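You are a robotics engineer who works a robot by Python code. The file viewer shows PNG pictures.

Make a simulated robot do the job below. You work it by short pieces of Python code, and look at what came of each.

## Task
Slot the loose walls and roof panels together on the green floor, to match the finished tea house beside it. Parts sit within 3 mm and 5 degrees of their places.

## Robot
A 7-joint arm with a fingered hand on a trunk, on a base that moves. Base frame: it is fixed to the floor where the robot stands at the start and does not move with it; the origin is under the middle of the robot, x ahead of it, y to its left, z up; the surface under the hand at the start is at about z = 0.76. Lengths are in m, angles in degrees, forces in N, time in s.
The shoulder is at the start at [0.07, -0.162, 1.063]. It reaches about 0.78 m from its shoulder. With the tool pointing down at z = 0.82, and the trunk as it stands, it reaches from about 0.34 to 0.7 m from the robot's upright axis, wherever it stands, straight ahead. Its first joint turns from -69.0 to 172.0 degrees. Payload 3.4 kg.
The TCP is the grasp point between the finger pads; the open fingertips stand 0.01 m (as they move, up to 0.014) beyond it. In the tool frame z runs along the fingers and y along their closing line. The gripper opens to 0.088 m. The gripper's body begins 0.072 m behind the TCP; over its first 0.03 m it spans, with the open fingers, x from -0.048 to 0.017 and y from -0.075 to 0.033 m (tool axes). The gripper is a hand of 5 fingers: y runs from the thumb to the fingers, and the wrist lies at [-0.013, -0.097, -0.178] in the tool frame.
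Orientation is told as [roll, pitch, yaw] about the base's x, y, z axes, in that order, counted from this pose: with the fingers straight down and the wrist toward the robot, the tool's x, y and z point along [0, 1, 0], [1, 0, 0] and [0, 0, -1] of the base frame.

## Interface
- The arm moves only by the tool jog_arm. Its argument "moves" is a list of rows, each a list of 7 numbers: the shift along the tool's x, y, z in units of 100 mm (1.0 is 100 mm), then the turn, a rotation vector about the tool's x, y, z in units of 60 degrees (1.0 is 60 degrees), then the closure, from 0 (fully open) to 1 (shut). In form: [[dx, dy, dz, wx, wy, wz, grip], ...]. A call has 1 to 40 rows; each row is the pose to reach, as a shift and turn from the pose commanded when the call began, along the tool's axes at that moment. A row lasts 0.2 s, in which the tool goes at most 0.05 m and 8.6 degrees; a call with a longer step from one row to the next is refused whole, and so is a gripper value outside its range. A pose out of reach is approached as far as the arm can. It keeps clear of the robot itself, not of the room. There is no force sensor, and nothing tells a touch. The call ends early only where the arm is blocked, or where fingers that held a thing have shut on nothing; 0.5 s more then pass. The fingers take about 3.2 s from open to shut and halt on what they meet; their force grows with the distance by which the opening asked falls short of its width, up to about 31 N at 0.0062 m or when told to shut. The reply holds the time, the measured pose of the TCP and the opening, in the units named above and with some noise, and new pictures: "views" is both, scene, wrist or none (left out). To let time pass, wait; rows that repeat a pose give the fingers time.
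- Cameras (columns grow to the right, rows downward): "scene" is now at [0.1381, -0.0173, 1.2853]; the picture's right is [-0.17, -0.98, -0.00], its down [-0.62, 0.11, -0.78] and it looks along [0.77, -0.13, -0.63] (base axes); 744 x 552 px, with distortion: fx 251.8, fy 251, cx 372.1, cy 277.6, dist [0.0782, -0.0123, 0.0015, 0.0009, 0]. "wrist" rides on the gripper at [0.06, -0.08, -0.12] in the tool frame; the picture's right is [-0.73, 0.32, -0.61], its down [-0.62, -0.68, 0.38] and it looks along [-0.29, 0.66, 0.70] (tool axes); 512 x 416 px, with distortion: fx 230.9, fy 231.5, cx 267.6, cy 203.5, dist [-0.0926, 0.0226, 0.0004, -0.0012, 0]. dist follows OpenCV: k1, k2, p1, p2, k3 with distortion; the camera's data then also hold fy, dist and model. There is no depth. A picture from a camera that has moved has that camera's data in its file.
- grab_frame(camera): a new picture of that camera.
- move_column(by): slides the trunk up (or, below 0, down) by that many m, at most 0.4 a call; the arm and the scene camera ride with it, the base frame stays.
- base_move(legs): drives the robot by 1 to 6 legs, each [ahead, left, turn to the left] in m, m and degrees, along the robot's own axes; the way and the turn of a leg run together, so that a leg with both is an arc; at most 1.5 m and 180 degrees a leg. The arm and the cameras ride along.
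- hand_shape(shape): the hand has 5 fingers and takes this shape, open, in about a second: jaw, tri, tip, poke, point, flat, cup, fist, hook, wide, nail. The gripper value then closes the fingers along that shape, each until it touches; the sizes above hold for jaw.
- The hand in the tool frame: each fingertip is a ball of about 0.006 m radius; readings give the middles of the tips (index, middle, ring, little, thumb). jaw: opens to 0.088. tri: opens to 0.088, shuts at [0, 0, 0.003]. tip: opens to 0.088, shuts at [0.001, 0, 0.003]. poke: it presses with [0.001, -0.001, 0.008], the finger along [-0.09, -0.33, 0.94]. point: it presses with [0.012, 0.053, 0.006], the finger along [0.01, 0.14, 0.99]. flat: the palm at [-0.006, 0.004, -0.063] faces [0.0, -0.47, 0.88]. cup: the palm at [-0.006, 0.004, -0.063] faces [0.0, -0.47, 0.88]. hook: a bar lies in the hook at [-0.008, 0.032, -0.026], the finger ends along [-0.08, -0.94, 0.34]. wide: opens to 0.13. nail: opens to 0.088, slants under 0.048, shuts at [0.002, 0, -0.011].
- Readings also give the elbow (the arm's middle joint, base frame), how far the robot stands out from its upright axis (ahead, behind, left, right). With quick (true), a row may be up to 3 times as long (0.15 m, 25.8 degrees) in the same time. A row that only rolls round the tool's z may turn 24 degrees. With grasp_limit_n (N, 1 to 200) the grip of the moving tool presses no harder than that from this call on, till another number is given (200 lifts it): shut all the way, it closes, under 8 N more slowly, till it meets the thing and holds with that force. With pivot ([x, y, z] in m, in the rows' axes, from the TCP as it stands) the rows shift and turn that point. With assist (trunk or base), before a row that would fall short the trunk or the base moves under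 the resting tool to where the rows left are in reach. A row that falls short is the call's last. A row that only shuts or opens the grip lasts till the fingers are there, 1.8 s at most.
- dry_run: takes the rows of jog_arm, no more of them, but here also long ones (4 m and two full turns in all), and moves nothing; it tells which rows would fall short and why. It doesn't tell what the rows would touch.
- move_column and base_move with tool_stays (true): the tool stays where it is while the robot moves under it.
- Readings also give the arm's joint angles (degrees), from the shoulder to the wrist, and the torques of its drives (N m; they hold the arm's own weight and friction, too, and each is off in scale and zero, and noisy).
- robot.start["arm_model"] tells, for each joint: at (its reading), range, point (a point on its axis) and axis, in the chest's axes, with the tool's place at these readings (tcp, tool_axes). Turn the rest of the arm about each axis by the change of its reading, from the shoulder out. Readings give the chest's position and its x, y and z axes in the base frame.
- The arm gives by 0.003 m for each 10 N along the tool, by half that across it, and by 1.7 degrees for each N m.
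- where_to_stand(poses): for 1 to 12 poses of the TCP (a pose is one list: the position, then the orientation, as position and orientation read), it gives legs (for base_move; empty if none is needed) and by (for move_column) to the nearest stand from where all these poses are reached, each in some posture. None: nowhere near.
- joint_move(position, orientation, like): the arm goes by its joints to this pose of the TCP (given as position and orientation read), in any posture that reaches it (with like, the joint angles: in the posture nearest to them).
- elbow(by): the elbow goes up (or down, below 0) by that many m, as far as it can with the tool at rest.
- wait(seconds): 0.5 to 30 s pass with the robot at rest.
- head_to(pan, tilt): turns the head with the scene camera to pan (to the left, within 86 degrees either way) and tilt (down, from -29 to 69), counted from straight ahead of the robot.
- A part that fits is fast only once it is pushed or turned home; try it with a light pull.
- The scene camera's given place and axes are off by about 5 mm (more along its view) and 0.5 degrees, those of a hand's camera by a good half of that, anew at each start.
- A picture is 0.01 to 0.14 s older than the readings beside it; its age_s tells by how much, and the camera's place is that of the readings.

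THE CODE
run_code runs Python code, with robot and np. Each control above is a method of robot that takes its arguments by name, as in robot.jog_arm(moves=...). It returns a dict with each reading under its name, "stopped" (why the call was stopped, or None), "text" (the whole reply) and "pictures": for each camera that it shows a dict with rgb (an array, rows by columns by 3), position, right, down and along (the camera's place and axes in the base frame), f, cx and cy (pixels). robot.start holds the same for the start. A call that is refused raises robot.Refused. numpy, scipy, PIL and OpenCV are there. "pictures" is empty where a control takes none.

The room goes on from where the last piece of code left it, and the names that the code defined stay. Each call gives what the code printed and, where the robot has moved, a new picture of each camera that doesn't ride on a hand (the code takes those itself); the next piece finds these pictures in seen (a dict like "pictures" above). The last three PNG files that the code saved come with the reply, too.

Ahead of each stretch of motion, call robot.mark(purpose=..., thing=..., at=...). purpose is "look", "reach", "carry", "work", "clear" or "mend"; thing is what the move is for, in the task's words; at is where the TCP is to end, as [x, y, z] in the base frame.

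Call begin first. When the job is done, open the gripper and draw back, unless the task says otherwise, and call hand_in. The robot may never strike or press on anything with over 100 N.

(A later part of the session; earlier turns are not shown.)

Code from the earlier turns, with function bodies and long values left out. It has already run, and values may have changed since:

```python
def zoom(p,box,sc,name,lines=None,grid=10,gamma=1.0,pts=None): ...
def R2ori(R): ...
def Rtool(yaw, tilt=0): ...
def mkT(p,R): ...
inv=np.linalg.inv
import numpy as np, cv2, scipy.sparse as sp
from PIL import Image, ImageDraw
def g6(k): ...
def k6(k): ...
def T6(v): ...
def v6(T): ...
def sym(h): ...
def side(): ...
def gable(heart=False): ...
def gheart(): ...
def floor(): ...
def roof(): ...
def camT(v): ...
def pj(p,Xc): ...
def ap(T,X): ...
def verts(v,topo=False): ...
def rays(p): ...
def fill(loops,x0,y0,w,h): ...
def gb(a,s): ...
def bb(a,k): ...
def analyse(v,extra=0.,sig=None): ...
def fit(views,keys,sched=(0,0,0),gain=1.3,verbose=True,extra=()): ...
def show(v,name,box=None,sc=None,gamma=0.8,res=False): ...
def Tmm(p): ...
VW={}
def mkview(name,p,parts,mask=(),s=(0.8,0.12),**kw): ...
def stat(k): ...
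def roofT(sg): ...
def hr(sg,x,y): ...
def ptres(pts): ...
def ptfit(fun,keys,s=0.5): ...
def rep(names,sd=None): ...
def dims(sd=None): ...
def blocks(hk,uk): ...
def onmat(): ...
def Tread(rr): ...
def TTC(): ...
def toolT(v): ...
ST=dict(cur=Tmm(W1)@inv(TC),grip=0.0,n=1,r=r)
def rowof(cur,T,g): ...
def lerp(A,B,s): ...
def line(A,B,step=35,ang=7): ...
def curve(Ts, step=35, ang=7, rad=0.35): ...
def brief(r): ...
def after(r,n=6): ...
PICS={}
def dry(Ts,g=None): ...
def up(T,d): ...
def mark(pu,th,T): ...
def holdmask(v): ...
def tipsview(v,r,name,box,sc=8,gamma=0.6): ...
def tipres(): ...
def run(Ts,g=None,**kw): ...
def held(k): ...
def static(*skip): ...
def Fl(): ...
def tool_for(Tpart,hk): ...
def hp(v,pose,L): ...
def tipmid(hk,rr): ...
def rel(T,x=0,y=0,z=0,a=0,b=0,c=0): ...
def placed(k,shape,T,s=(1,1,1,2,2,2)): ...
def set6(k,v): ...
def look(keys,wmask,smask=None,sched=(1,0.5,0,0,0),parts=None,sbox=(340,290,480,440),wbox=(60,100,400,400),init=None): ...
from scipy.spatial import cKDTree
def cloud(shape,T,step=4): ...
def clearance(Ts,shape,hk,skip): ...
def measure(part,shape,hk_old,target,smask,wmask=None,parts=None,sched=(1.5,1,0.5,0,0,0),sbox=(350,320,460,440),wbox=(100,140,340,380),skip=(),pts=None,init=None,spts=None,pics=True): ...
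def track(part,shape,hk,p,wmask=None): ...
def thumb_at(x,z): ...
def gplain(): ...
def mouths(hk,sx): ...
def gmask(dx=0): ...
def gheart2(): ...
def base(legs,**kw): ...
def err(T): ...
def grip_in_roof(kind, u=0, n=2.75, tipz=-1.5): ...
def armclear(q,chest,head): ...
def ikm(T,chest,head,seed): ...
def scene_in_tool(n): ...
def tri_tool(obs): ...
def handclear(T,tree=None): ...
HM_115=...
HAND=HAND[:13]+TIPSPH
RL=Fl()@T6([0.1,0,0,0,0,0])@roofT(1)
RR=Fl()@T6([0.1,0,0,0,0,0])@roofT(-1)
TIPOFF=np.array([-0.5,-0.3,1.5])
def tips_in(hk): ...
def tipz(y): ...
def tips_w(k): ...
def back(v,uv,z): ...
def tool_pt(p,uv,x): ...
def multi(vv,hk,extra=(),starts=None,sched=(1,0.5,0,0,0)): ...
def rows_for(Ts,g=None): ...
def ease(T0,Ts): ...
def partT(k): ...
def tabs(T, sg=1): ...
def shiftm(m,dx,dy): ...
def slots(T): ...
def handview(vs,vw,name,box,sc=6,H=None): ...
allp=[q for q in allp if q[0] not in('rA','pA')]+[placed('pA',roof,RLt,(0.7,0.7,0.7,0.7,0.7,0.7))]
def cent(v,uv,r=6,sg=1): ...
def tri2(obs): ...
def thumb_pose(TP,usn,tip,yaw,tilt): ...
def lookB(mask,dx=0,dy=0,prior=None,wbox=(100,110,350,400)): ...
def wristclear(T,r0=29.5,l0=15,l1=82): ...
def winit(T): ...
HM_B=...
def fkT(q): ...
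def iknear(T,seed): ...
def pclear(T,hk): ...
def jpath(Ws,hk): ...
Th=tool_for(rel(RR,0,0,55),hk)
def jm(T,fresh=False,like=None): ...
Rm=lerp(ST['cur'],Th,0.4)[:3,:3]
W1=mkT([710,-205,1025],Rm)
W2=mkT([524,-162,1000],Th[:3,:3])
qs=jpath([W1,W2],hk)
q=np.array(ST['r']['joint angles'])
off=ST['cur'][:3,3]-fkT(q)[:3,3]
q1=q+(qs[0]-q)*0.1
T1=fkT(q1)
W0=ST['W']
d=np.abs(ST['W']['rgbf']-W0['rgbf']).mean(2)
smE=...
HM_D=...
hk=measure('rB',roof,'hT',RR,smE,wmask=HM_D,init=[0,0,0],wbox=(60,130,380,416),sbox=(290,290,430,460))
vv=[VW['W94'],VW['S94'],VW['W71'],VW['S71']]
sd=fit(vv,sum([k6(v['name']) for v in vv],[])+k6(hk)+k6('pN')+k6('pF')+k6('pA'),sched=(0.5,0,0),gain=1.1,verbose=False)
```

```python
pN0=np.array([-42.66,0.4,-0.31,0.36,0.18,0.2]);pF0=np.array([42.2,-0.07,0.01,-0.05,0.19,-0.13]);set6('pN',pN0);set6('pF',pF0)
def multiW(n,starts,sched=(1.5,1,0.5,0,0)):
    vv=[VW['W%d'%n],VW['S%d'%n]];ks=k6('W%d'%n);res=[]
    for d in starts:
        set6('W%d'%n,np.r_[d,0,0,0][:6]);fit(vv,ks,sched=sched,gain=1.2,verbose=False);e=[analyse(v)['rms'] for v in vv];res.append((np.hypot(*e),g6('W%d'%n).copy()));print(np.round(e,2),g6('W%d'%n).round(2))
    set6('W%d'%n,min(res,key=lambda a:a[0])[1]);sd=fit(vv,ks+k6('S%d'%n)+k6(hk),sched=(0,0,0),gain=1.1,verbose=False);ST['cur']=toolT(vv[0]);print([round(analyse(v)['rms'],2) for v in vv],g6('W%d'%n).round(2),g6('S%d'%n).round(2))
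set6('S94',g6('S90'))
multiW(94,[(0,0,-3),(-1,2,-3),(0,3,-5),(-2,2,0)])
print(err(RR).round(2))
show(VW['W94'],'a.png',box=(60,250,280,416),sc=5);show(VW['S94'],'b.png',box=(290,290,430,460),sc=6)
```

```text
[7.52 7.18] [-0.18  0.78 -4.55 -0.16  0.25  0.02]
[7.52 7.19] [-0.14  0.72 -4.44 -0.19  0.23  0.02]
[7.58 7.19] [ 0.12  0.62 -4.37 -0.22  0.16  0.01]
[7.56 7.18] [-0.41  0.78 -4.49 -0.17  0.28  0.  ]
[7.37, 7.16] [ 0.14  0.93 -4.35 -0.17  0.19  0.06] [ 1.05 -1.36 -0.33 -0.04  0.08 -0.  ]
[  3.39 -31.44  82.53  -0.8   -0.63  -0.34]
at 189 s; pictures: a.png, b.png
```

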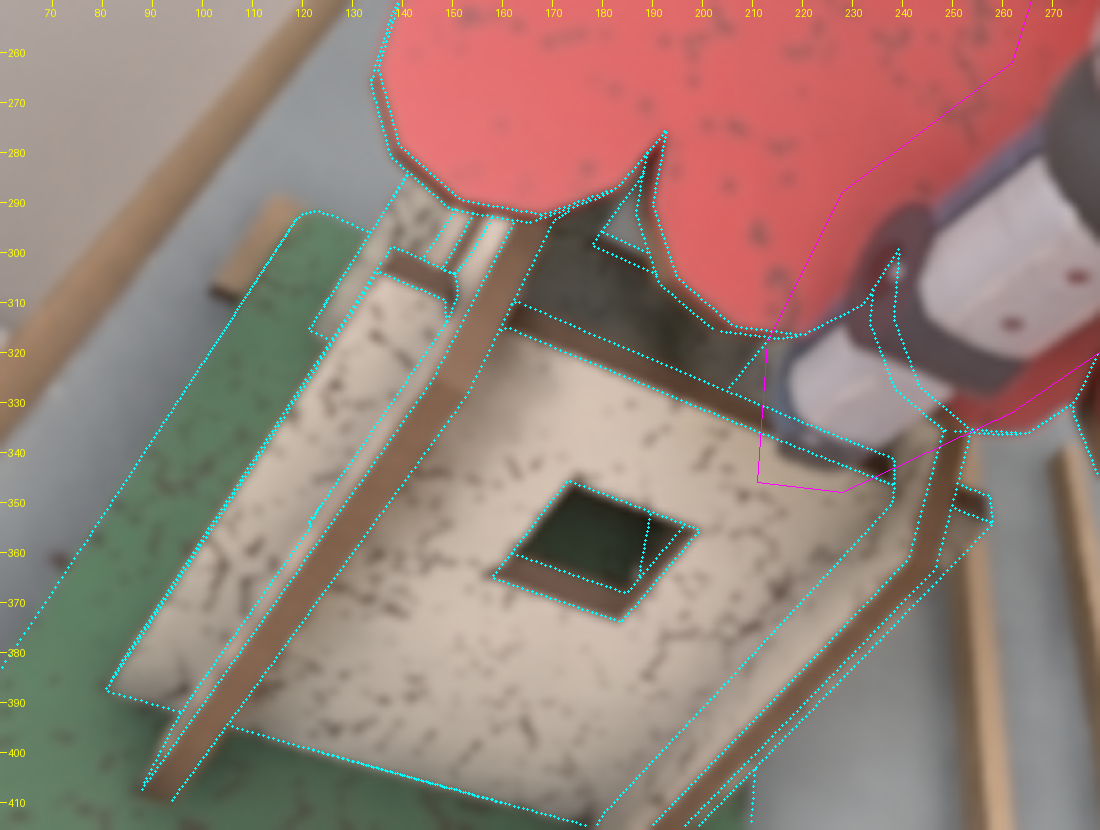

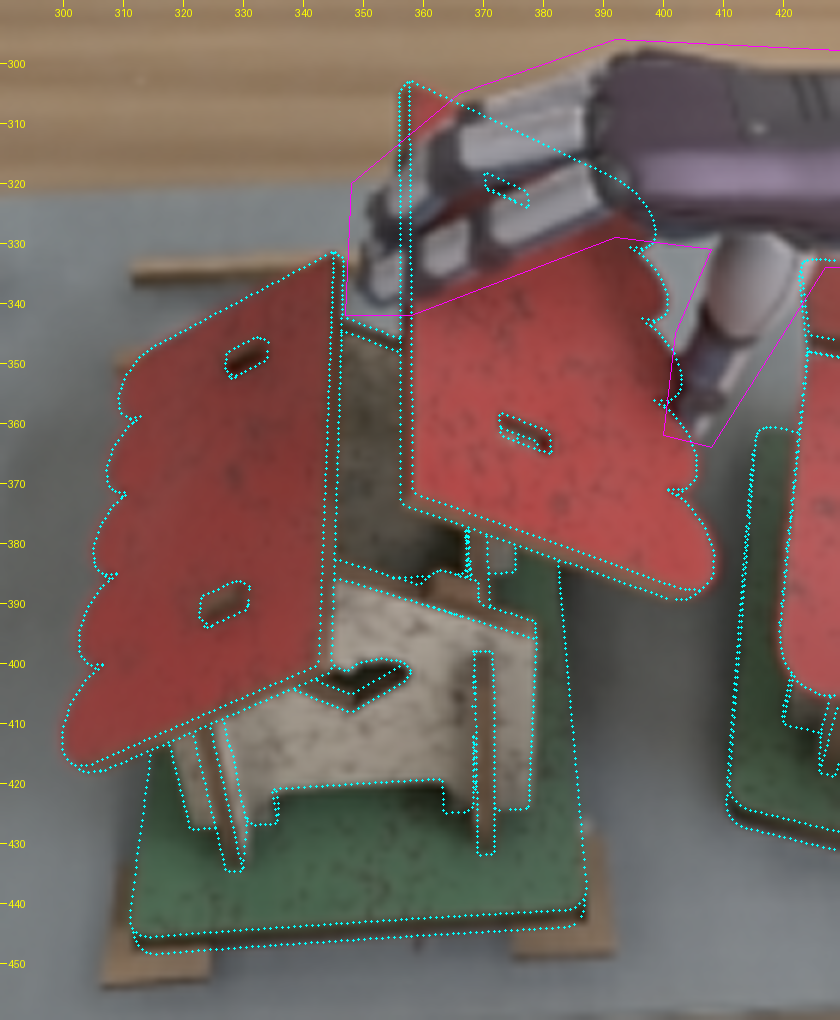

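```python
vv=[VW['W94'],VW['S94'],VW['W71'],VW['S71']]
sd=fit(vv,sum([k6(v['name']) for v in vv],[])+k6(hk)+k6('pN')+k6('pF')+k6('pA')+k6('pR'),sched=(0,0,0,0),gain=1.1,verbose=False)
rep(['pN','pF','pA','pR',hk,'W94'],sd);tb=tabs(RR,-1);print(tb);ST['cur']=toolT(VW['W94']);print(err(RR).round(2),'A',v6(inv(RL)@partT('pA')).round(2))
HAND=HAND[:17]+[(np.array([16,-57,-125.])*(1-s)+np.array([58,-84,-129.])*s,6) for s in(0,0.25,0.5,0.75)]
handview(VW['S94'],VW['W94'],'a.png',(400,275,540,385),6)
for L,tl in[(22,0),(13,0),(8,0),(7,1),(6,2)]:
    T=tool_for(rel(RR,0,0,L,-tl,0,0),hk);X=ap(T,np.array(ST['r']['fingertips'])*1000+TIPOFF)
    print(L,tl,round(wristclear(T),1),handclear(T)[[0,1,2,3,4,7,8,11,12,17,18,19,20]].round(),'tips-A',cKDTree(cloud(roof,partT('pA'),0.7)).query(X)[0].round(1))
```

```text
pN [-42.64  -0.81  -0.48   0.02   0.14   0.3 ] [0.12 0.25 0.21 0.16 0.05 0.08]
pF [42.28 -0.07 -0.15  0.07  0.09  0.05] [0.44 0.44 0.3  0.24 0.2  0.3 ]
pA [  0.35   0.89 156.65 -35.19   0.     0.44] [0.07 0.12 0.15 0.09 0.1  0.05]
pR [  0.44 -42.58  -0.33   0.04   0.04  90.26] [0.12 0.16 0.12 0.07 0.09 0.07]
h94_ [ -5.81  44.69   4.06   3.53   1.24 -95.14] [0.03 0.03 0.04 0.04 0.05 0.02]
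W94 [ 0.19  1.54 -4.47 -0.04  0.18  0.  ] [0.2  0.32 0.17 0.06 0.05 0.05]
pN u 39.39 45.04 s 29.3 45.08 top 10.43
pF u -45.22 -39.63 s 28.62 44.38 top 10.31
[[ 42.2148  37.1917  10.4279]
 [-42.4216  36.5009  10.313 ]]
[  3.31 -31.26  82.55  -0.89  -0.62  -0.23] A [ 0.25  1.15 -0.62 -0.26 -0.25  0.37]
22 0 26.4 [73. 75. 69. 65. 40. 38. 29. 28. 26. 66. 69. 71. 75.] tips-A [ 23.   20.5  23.3  37.6 103. ]
13 0 19.6 [67. 69. 64. 59. 33. 35. 26. 26. 26. 61. 62. 64. 69.] tips-A [ 14.   11.7  14.4  29.  101.1]
8 0 15.9 [65. 65. 61. 56. 29. 33. 25. 25. 27. 58. 59. 61. 65.] tips-A [  9.1   7.    9.6  24.3 100.4]
7 1 12.6 [61. 62. 57. 53. 24. 31. 23. 24. 26. 55. 55. 58. 62.] tips-A [  8.1   6.1   8.7  23.5 100.1]
6 2 9.5 [58. 59. 54. 49. 19. 29. 21. 22. 26. 51. 52. 54. 59.] tips-A [ 7.2  5.3  7.8 22.6 99.9]
at 189 s; pictures: a.png
```

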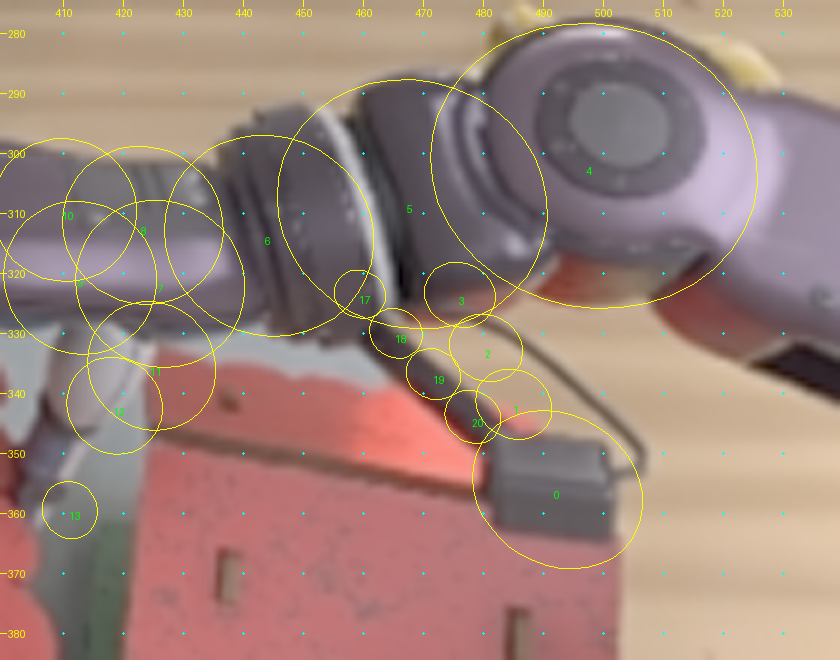

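```python
RRt=rel(RR,0.12,0.55,0,0,0,0.35)
T=tool_for(rel(RRt,0,0,14.5),hk);chest=np.array(ST['r']['chest position'])
qq=jpath([T],hk)
r=jm(T,like=qq[0]);print(r['elbow'])
def smask_now():
    # shift the hand mask with the hand
    def px(n,T): return pj(PICS[n][1],ap(inv(Tmm(PICS[n][1])@T6(g6('scene')))@T,np.array([[0,50,0],[0,-55,0],[-13,-97,-178.]])))
    a=px(94,toolT(VW['W94']));b=px(ST['n'],ST['aim']);d=b-a
    return [(x+np.interp(x,a[:,0],d[:,0]),y+np.interp(x,a[:,0],d[:,1])) for x,y in smE]
def meas():
    global hk
    track('rB',roof,hk,ST['W'],HM_D)
    hk=measure('rB',roof,'hT',RRt,smask_now(),wmask=HM_D,init=winit(ST['aim']),sched=(1,0.5,0,0,0),wbox=(60,130,380,416),sbox=(290,300,470,460));tips_in(hk);slots(RRt);print('wrist room',round(wristclear(ST['cur'],32.5),1))
    zoom(ST['W'],(205,180,250,230),14,'c.png',gamma=0.55)
meas()
```

```text
to [ 522. -146.  927.] [ 49.  63. -65. 116. 134. -35. -66.]
    [ 521. -158.  992.] [  8. -36.  91.] ((53, 'hr-1'), 956) 65 82 99
    [ 522. -156.  983.] [  8. -36.  91.] ((52, 'hr-1'), 948) 58 73 91
    [ 522. -154.  974.] [  8. -36.  91.] ((46, 'pF'), 939) 52 64 82
    [ 523. -153.  965.] [  8. -36.  91.] ((38, 'pF'), 930) 45 55 73
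    [ 523. -151.  955.] [  7. -36.  91.] ((30, 'pF'), 921) 39 46 64
    [ 523. -149.  946.] [  7. -36.  91.] ((21, 'pF'), 912) 34 37 56
    [ 522. -148.  937.] [  7. -36.  91.] ((13, 'pF'), 902) 29 28 47
    [ 522. -146.  927.] [  7. -36.  91.] ((4, 'pF'), 893) 21 20 37
asked [ 520.2 -143.4  926.9] [  7.2 -35.9  91.3] t 189.6
stopped None | pos [0.5209, -0.1423, 0.9264] [7.5, -36.0, 91.1] gap 0.0885 
 q [47.9, 62.8, -63.9, 115.4, 133.9, -35.6, -65.3] tau [8.96, 5.1, 5.31, 1.67, 0.45, 0.28, 0.16] chest [0.1185, -0.184, 1.1366] 
 tips [[0.0056, 0.0484, 0.0024], [-0.01, 0.0477, 0.0041], [-0.0231, 0.0494, 0.0002], [-0.0359, 0.0442, -0.0139], [0.0007, -0.0554, -0.0004]]
view 95 tool [ 521.3 -142.5  927.1] [  7.49 -35.99  91.06]
[0.4192, -0.5457, 1.0356]
[ -5.88  44.93   3.29   2.6    0.66 -95.04] 6.7
0 [7.2, 7.2] max step S95.0 0.25
W95 [-0.35  2.83 -2.71  0.21 -0.03 -0.14] [0.11 0.08 0.08 0.02 0.03 0.03]
S95 [ 1.51 -1.57 -0.19 -0.06  0.05 -0.01] [0.32 0.33 0.21 0.03 0.03 0.02]
h95_ [ -5.89  44.92   3.29   2.6    0.65 -95.04] [0.03 0.03 0.04 0.04 0.06 0.02]
part vs target [-0.29 -0.11 13.86 -1.02 -1.15 -0.12] cmd-tool [1.43 3.19 2.23]
tips in part frame
 [[ 10.7  -4.1  -0.1]
 [ -4.7  -2.1  -2.5]
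 [-18.1  -2.6   0.8]
 [-31.    3.9  14.3]
 [ 14.8  99.7   1.7]]
slots vs seat
 [[-0.19 -0.02 12.37]
 [-0.21 -0.21 14.08]]
wrist room 14.9
at 190 s; pictures: scene, a.png, b.png, c.png
```

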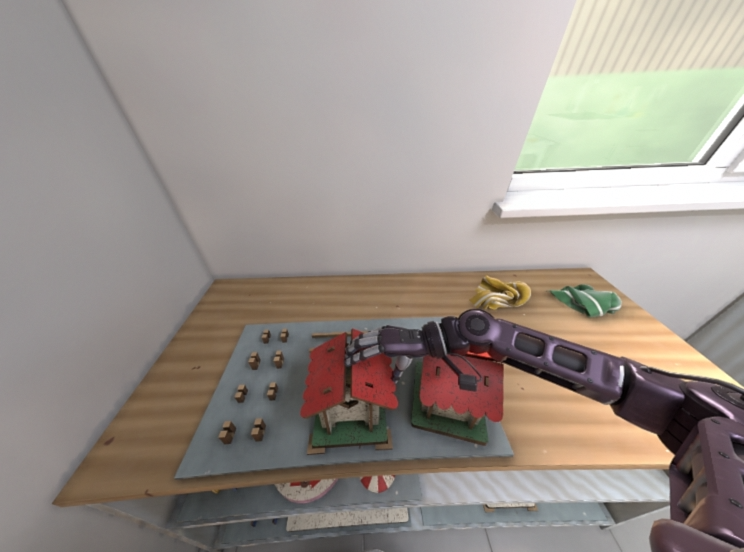

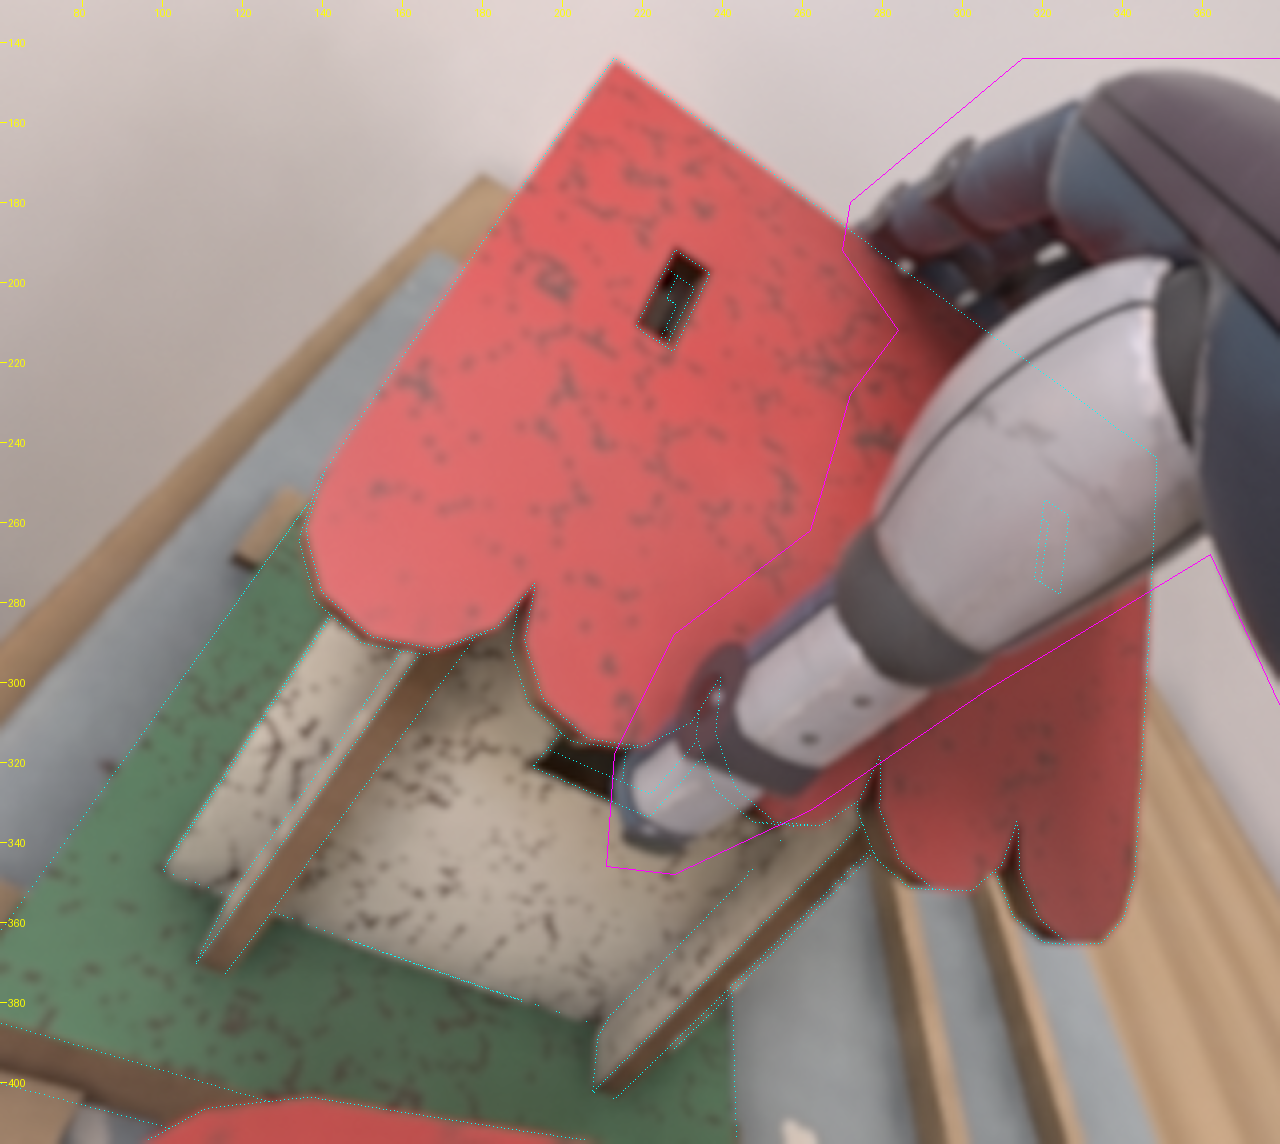

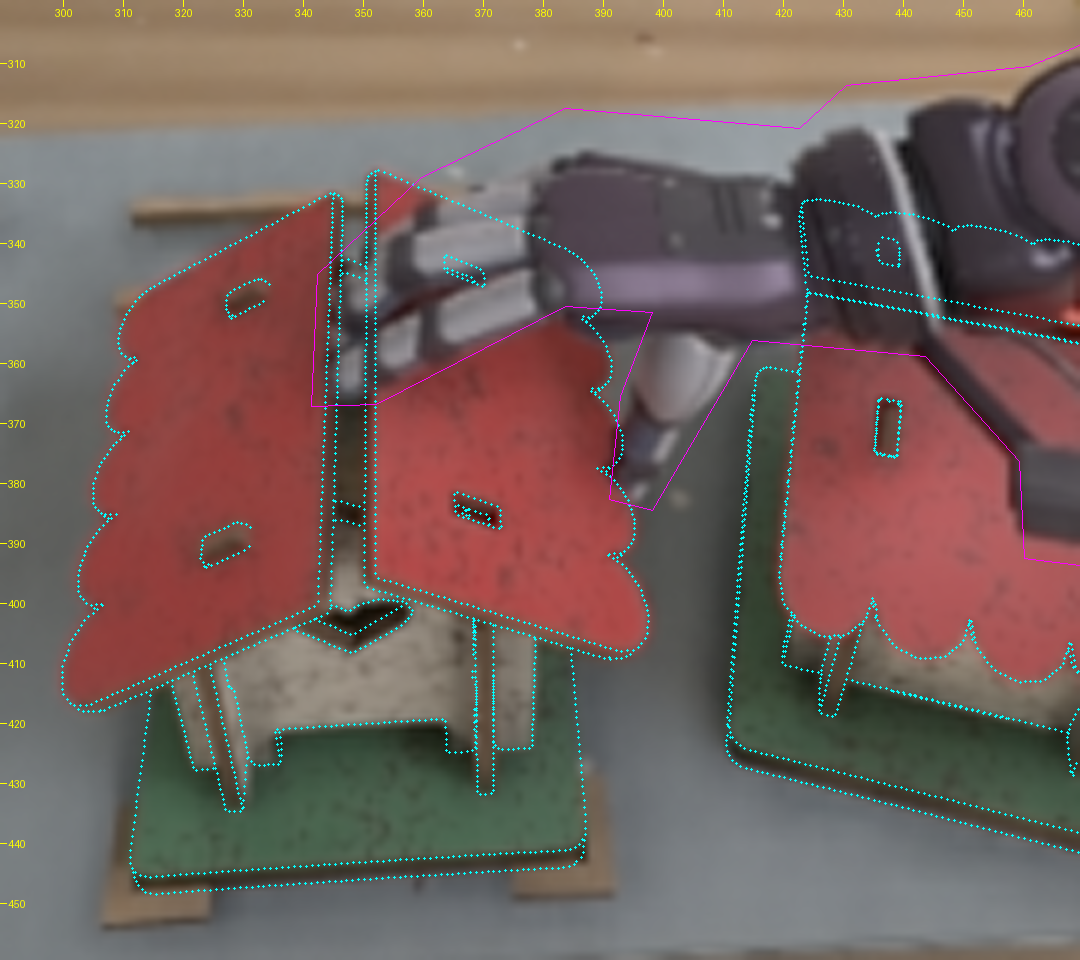

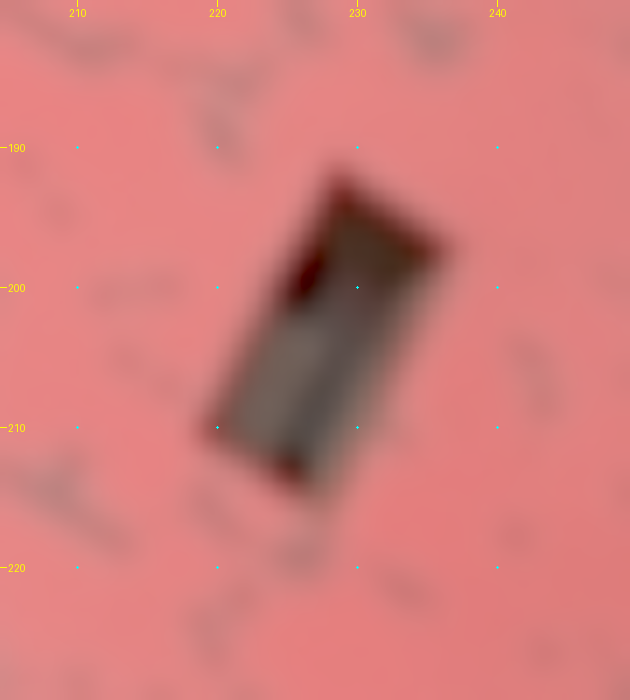

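```python
T=tool_for(rel(RRt,0,0,7.2,-1.2,0,0),hk);print(round(wristclear(T,32.5),1))
q=np.array(ST['r']['joint angles']);off=ST['cur'][:3,3]-fkT(q)[:3,3]
r=jm(T,like=iknear(mkT(T[:3,3]-off,T[:3,:3]),q));print(r['elbow'])
meas()
```

```text
10.3
asked [ 519.5 -139.6  921.1] [  5.9 -36.2  91.5] t 190.5
stopped None | pos [0.5203, -0.1398, 0.9229] [6.1, -36.4, 91.4] gap 0.0823 
 q [43.8, 61.6, -59.8, 115.9, 129.9, -35.5, -63.6] tau [7.31, 4.71, 5.14, 1.69, 0.4, 0.15, 0.09] chest [0.1184, -0.1843, 1.1365] 
 tips [[0.0043, 0.0498, 0.0021], [-0.0092, 0.0494, 0.0026], [-0.0233, 0.0511, -0.0006], [-0.0359, 0.0442, -0.0139], [0.0004, -0.0522, 0.0002]]
view 96 tool [ 520.1 -139.2  922.3] [  6.15 -36.08  91.21]
[0.4167, -0.5421, 1.0266]
[ -5.78  46.2    3.16   1.86   0.73 -94.83] 7.0
0 [7.4, 7.3] max step S96.0 0.34
W96 [ 0.52  2.75 -3.32  0.13  0.   -0.02] [0.12 0.08 0.07 0.02 0.03 0.03]
S96 [ 3.16 -2.05  0.46 -0.12 -0.07  0.06] [0.32 0.34 0.22 0.04 0.03 0.02]
h96_ [ -5.76  46.17   3.15   1.84   0.74 -94.84] [0.03 0.03 0.04 0.04 0.05 0.02]
part vs target [-0.24 -1.12  9.2  -0.87 -0.69 -0.35] cmd-tool [1.2  4.37 0.64]
tips in part frame
 [[  9.2  -4.1  -0.1]
 [ -4.1  -2.6  -1.1]
 [-18.4  -3.1   1.7]
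 [-30.8   5.   14.5]
 [ 13.9  97.9   0.6]]
slots vs seat
 [[-0.01 -0.87  8.14]
 [-0.02 -1.38  9.16]]
wrist room 12.2
at 190 s; pictures: scene, a.png, b.png, c.png
```

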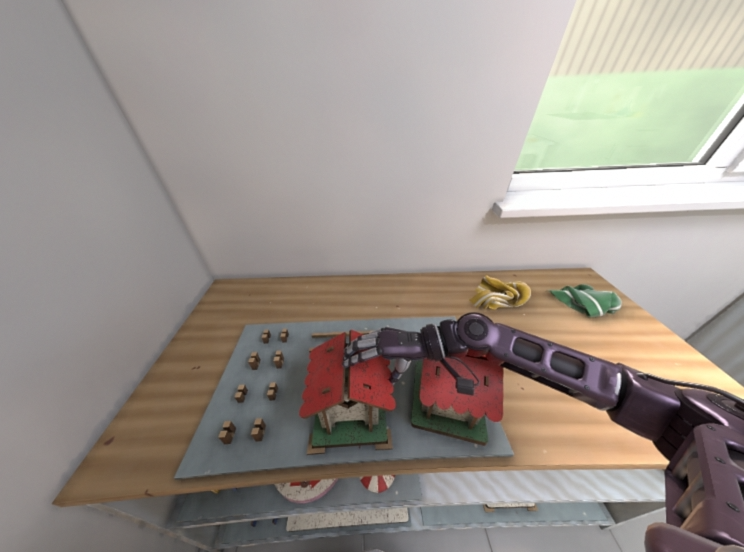

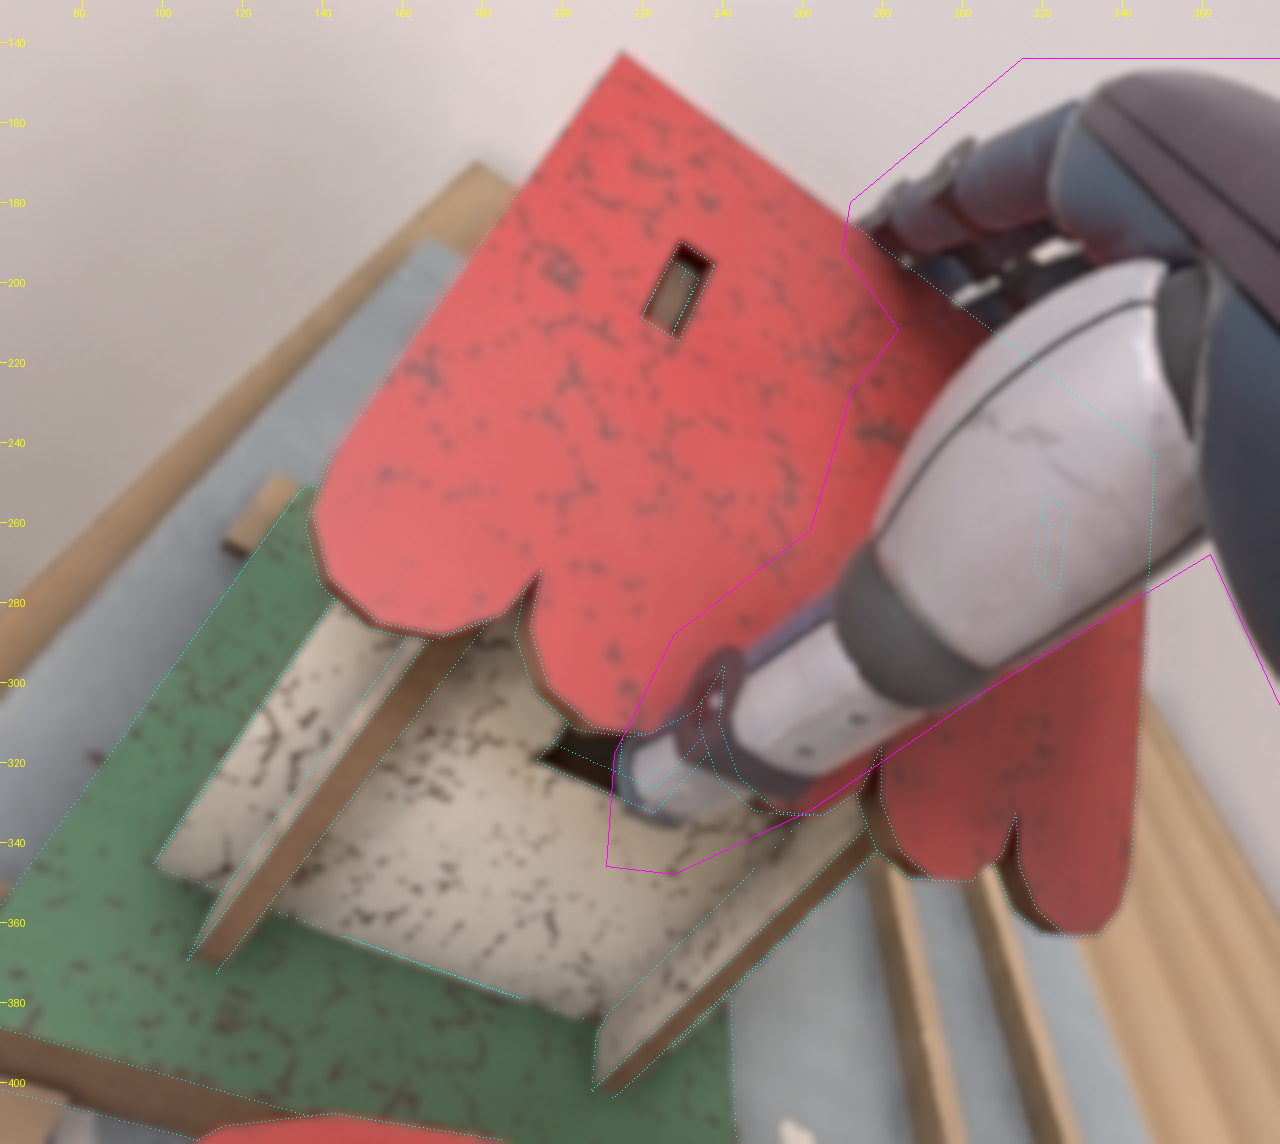

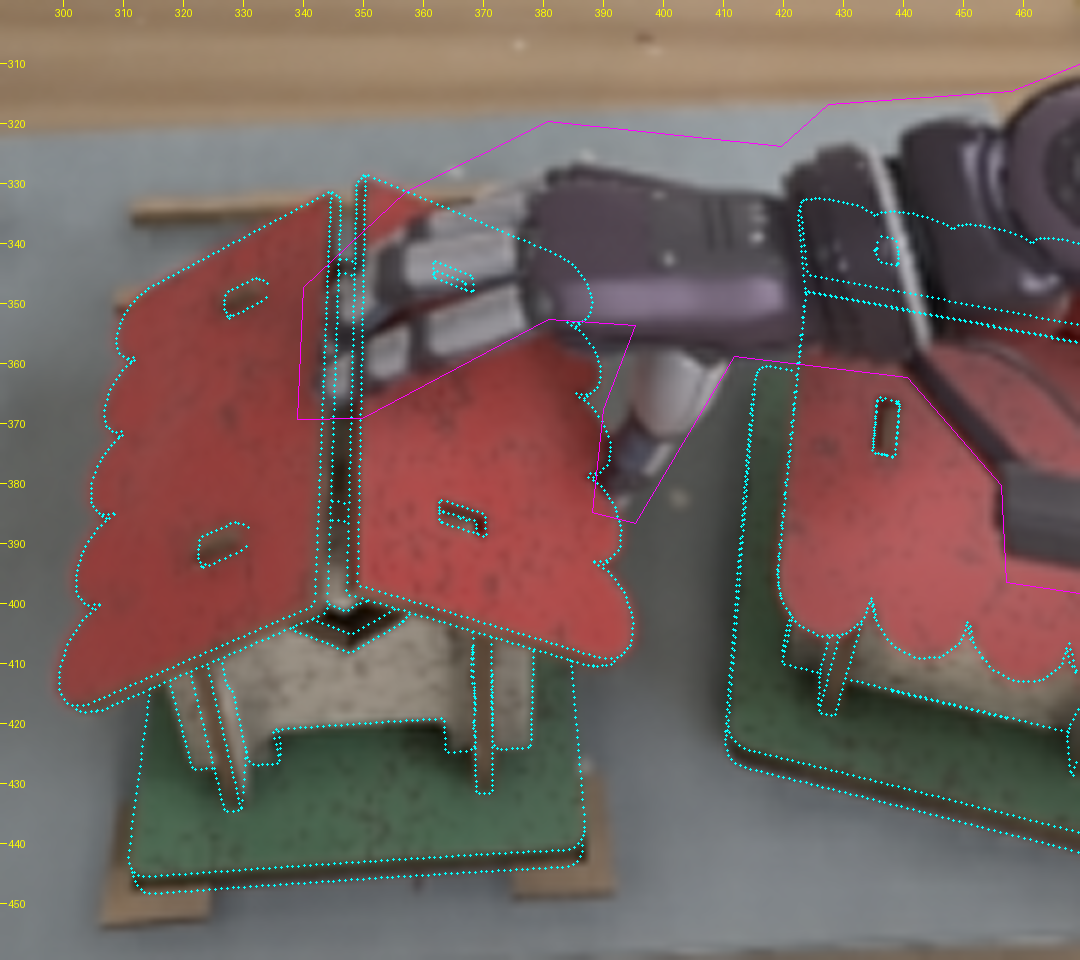

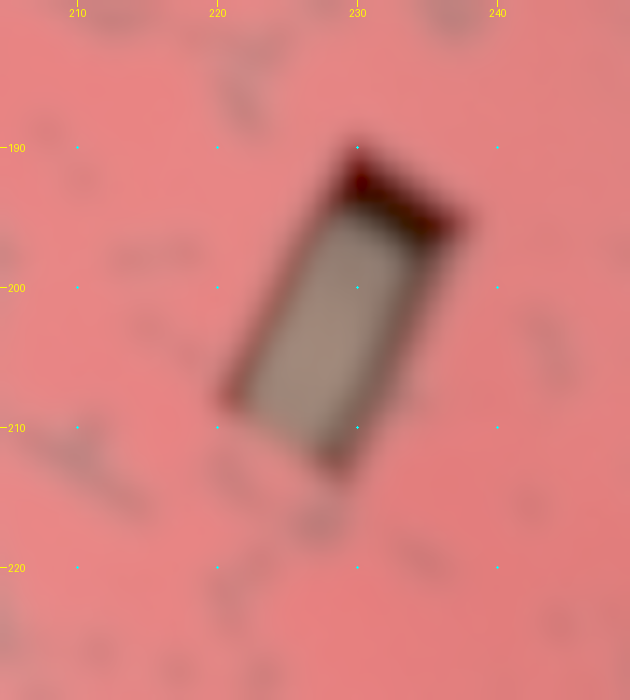

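```python
T=tool_for(rel(RRt,0,-0.5,8.8,-2.0,0,0),hk);print(round(wristclear(T,32.5),1))
ST['cur']=ST['aim'].copy()
if wristclear(T,32.5)>6:
    mark('carry','roof panel',T)
    r=run([T,T,T,T,T],[1,0.3,0.26,0.22,0.16])
    allp=[q for q in allp if q[0] not in('rB','pB')]+[placed('pB',roof,RRt,(2,2,2,3,2,2))]
    look(['pB'],HM_115,smask_now(),init=winit(ST['aim']),wbox=(60,130,380,416),sbox=(290,300,470,460),sched=(2,1.5,1,0.5,0,0,0))
    print('B vs seat',v6(inv(RR)@partT('pB')).round(2))
    zoom(ST['W'],(120,130,320,330),5,'c.png',gamma=0.8,grid=20)
```

```text
9.1
stopped None | pos [0.5191, -0.1407, 0.9193] [5.3, -37.1, 91.8] gap 0.1084 
 q [42.3, 61.7, -58.7, 115.7, 131.1, -35.4, -65.9] tau [8.11, 5.33, 5.05, 1.58, 0.42, 0.22, 0.12] chest [0.1185, -0.184, 1.1365] 
 tips [[0.0067, 0.0602, -0.0037], [-0.0095, 0.0601, -0.0031], [-0.0234, 0.0611, -0.0061], [-0.0376, 0.058, -0.0233], [-0.0006, -0.0609, -0.0034]]
view 97 tool [ 519.8 -139.3  921.4] [  5.47 -37.01  91.68]
0 [7.6, 7.2] max step pB.0 0.02
W97 [-0.5   4.05 -3.07  0.23  0.09 -0.22] [0.07 0.04 0.03 0.01 0.02 0.03]
S97 [ 2.14 -0.74 -0.19  0.01 -0.01  0.02] [0.32 0.35 0.22 0.04 0.03 0.02]
pB [  -0.03   -1.02  156.49  -34.97   -0.03 -179.53] [0.07 0.06 0.07 0.07 0.05 0.04]
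tool [ 521.09 -143.1   919.15] [  5.15 -37.19  91.99] cmd-tool [1.68 3.54 2.89]
B vs seat [ 0.13  1.34 -0.67 -0.04 -0.29  0.37]
at 192 s; pictures: scene, a.png, b.png, c.png
```

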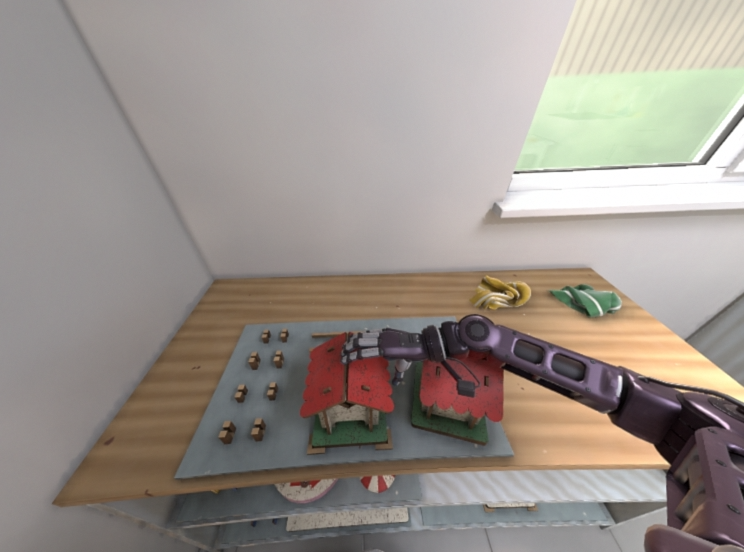

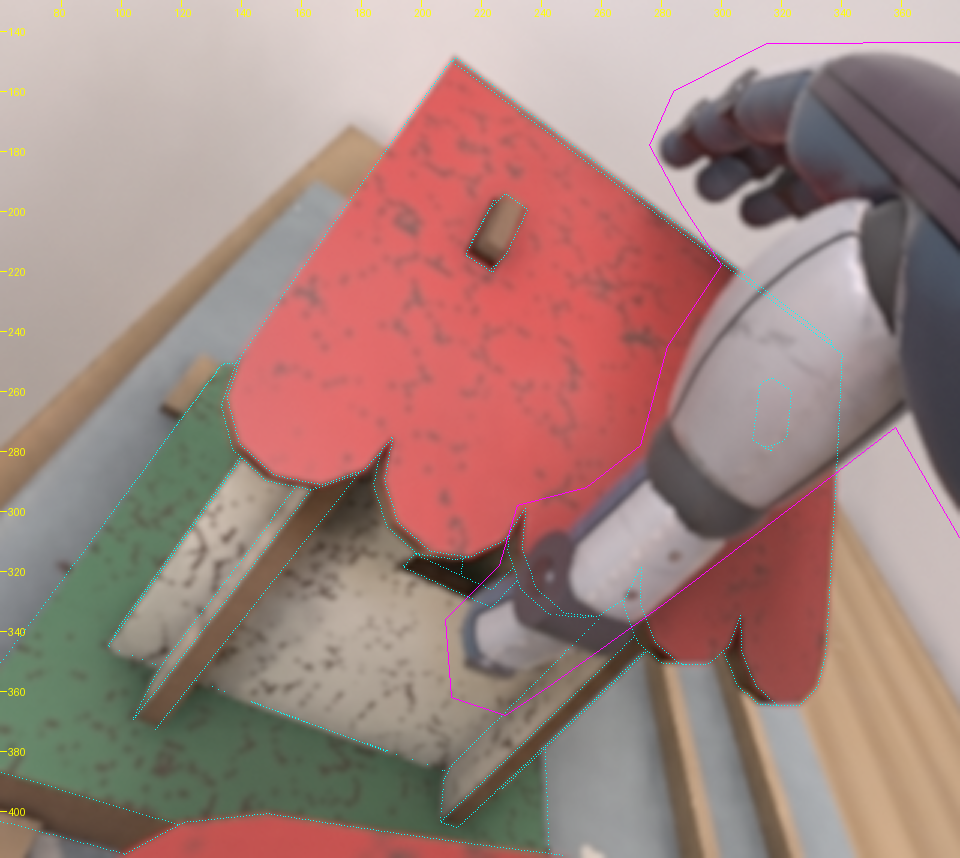

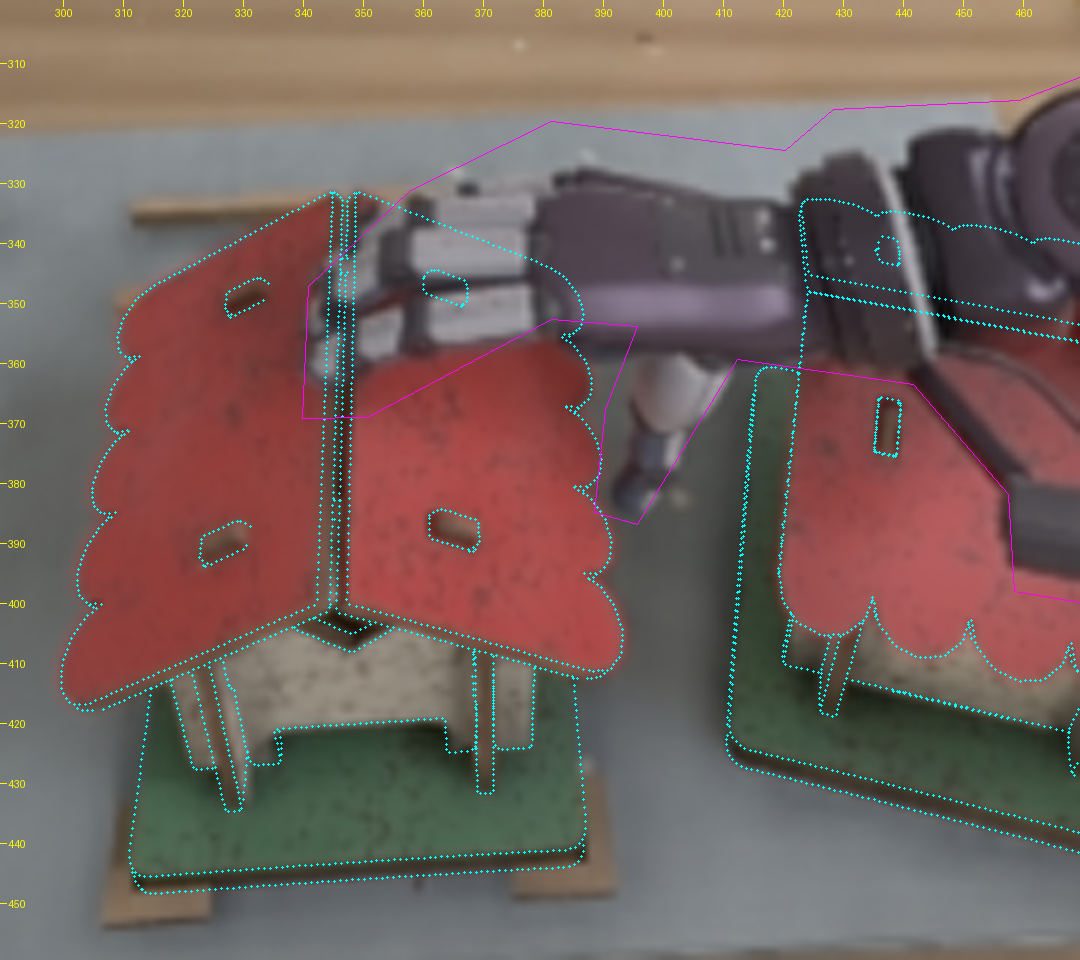

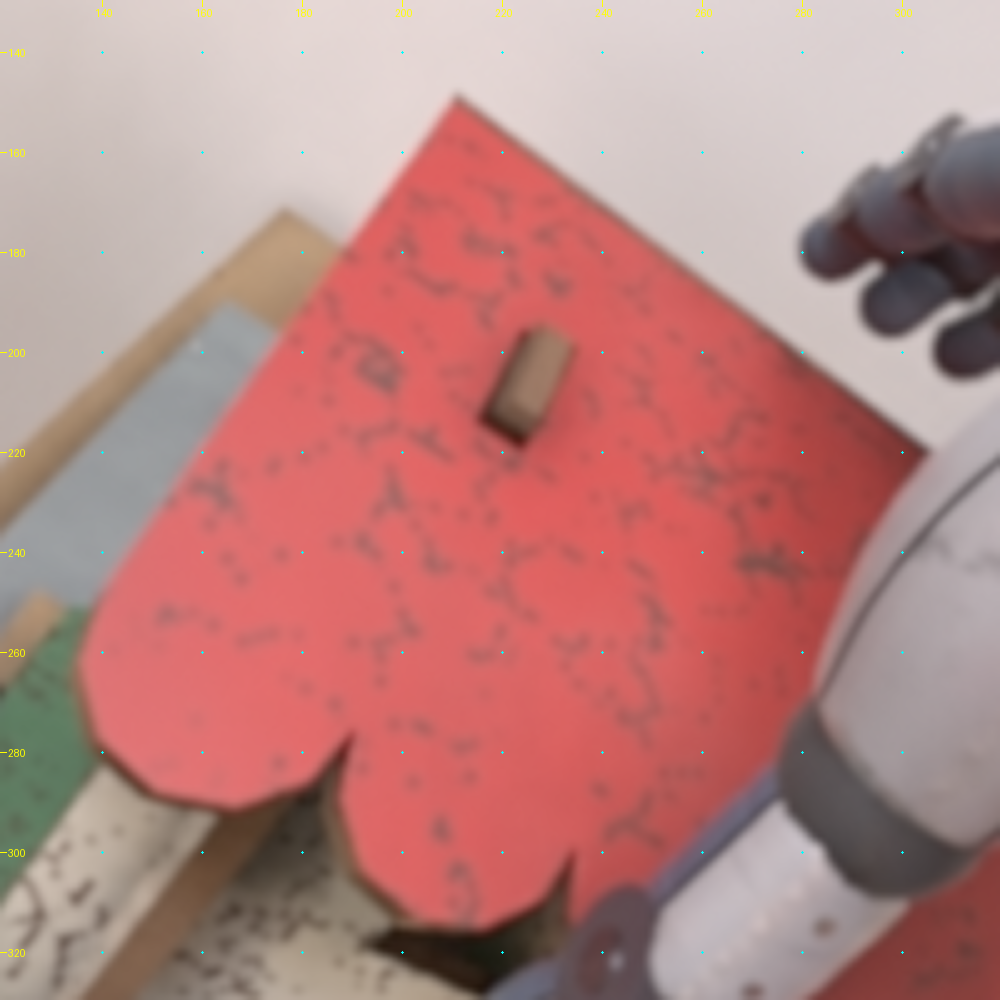

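```python
HT=cKDTree(np.concatenate([cloud(q[1],q[2](None),3) for q in static()]))
T0=ST['cur'].copy();Ta=up(rel(T0,0,0,-18),10);Te=mkT([510,-215,1060],Rtool(80,28))
Ts=ease(T0,curve([T0,Ta,up(Ta,60),Te],step=28,ang=6))
print([int(handclear(T).min()) for T in Ts],[int(wristclear(T,32.5)) for T in Ts])
gs=list(np.clip(np.linspace(0.16,-0.2,len(Ts)+1)[1:],0,1))
t=robot.dry_run(moves=rows_for(Ts,gs))['text'];print(t)
if t.startswith('every row'):
    mark('clear','roof panel',Te)
    r=run(Ts,gs)
    zoom(ST['W'],(0,0,512,416),2,'a.png',grid=50)
    zoom(ST['S'],(280,260,520,470),5,'b.png',grid=20)
```

```text
[15, 23, 30, 45, 62, 82, 97, 105] [17, 32, 60, 89, 117, 144, 162, 172]
every row is in reach
fingertips at the last pose, as now bent (base frame): [[0.512, -0.161, 1.094], [0.526, -0.163, 1.093], [0.54, -0.166, 1.096], [0.552, -0.179, 1.11], [0.499, -0.267, 1.037]]
stopped None | pos [0.5082, -0.2137, 1.0618] [0.4, -28.2, 79.5] gap 0.1286 
 q [67.9, 84.5, -57.4, 135.4, 118.2, -36.6, -23.8] tau [5.26, 2.55, 4.54, -0.89, 0.25, 0.63, 0.05] chest [0.1176, -0.1843, 1.1365] 
 tips [[0.0056, 0.0711, -0.0122], [-0.0092, 0.0707, -0.0107], [-0.0228, 0.0705, -0.0139], [-0.0391, 0.0659, -0.0331], [0.0009, -0.0711, -0.0129]]
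view 98 tool [ 508.2 -212.5 1063.4] [  0.36 -28.04  79.48]
at 194 s; pictures: scene, a.png, b.png
```

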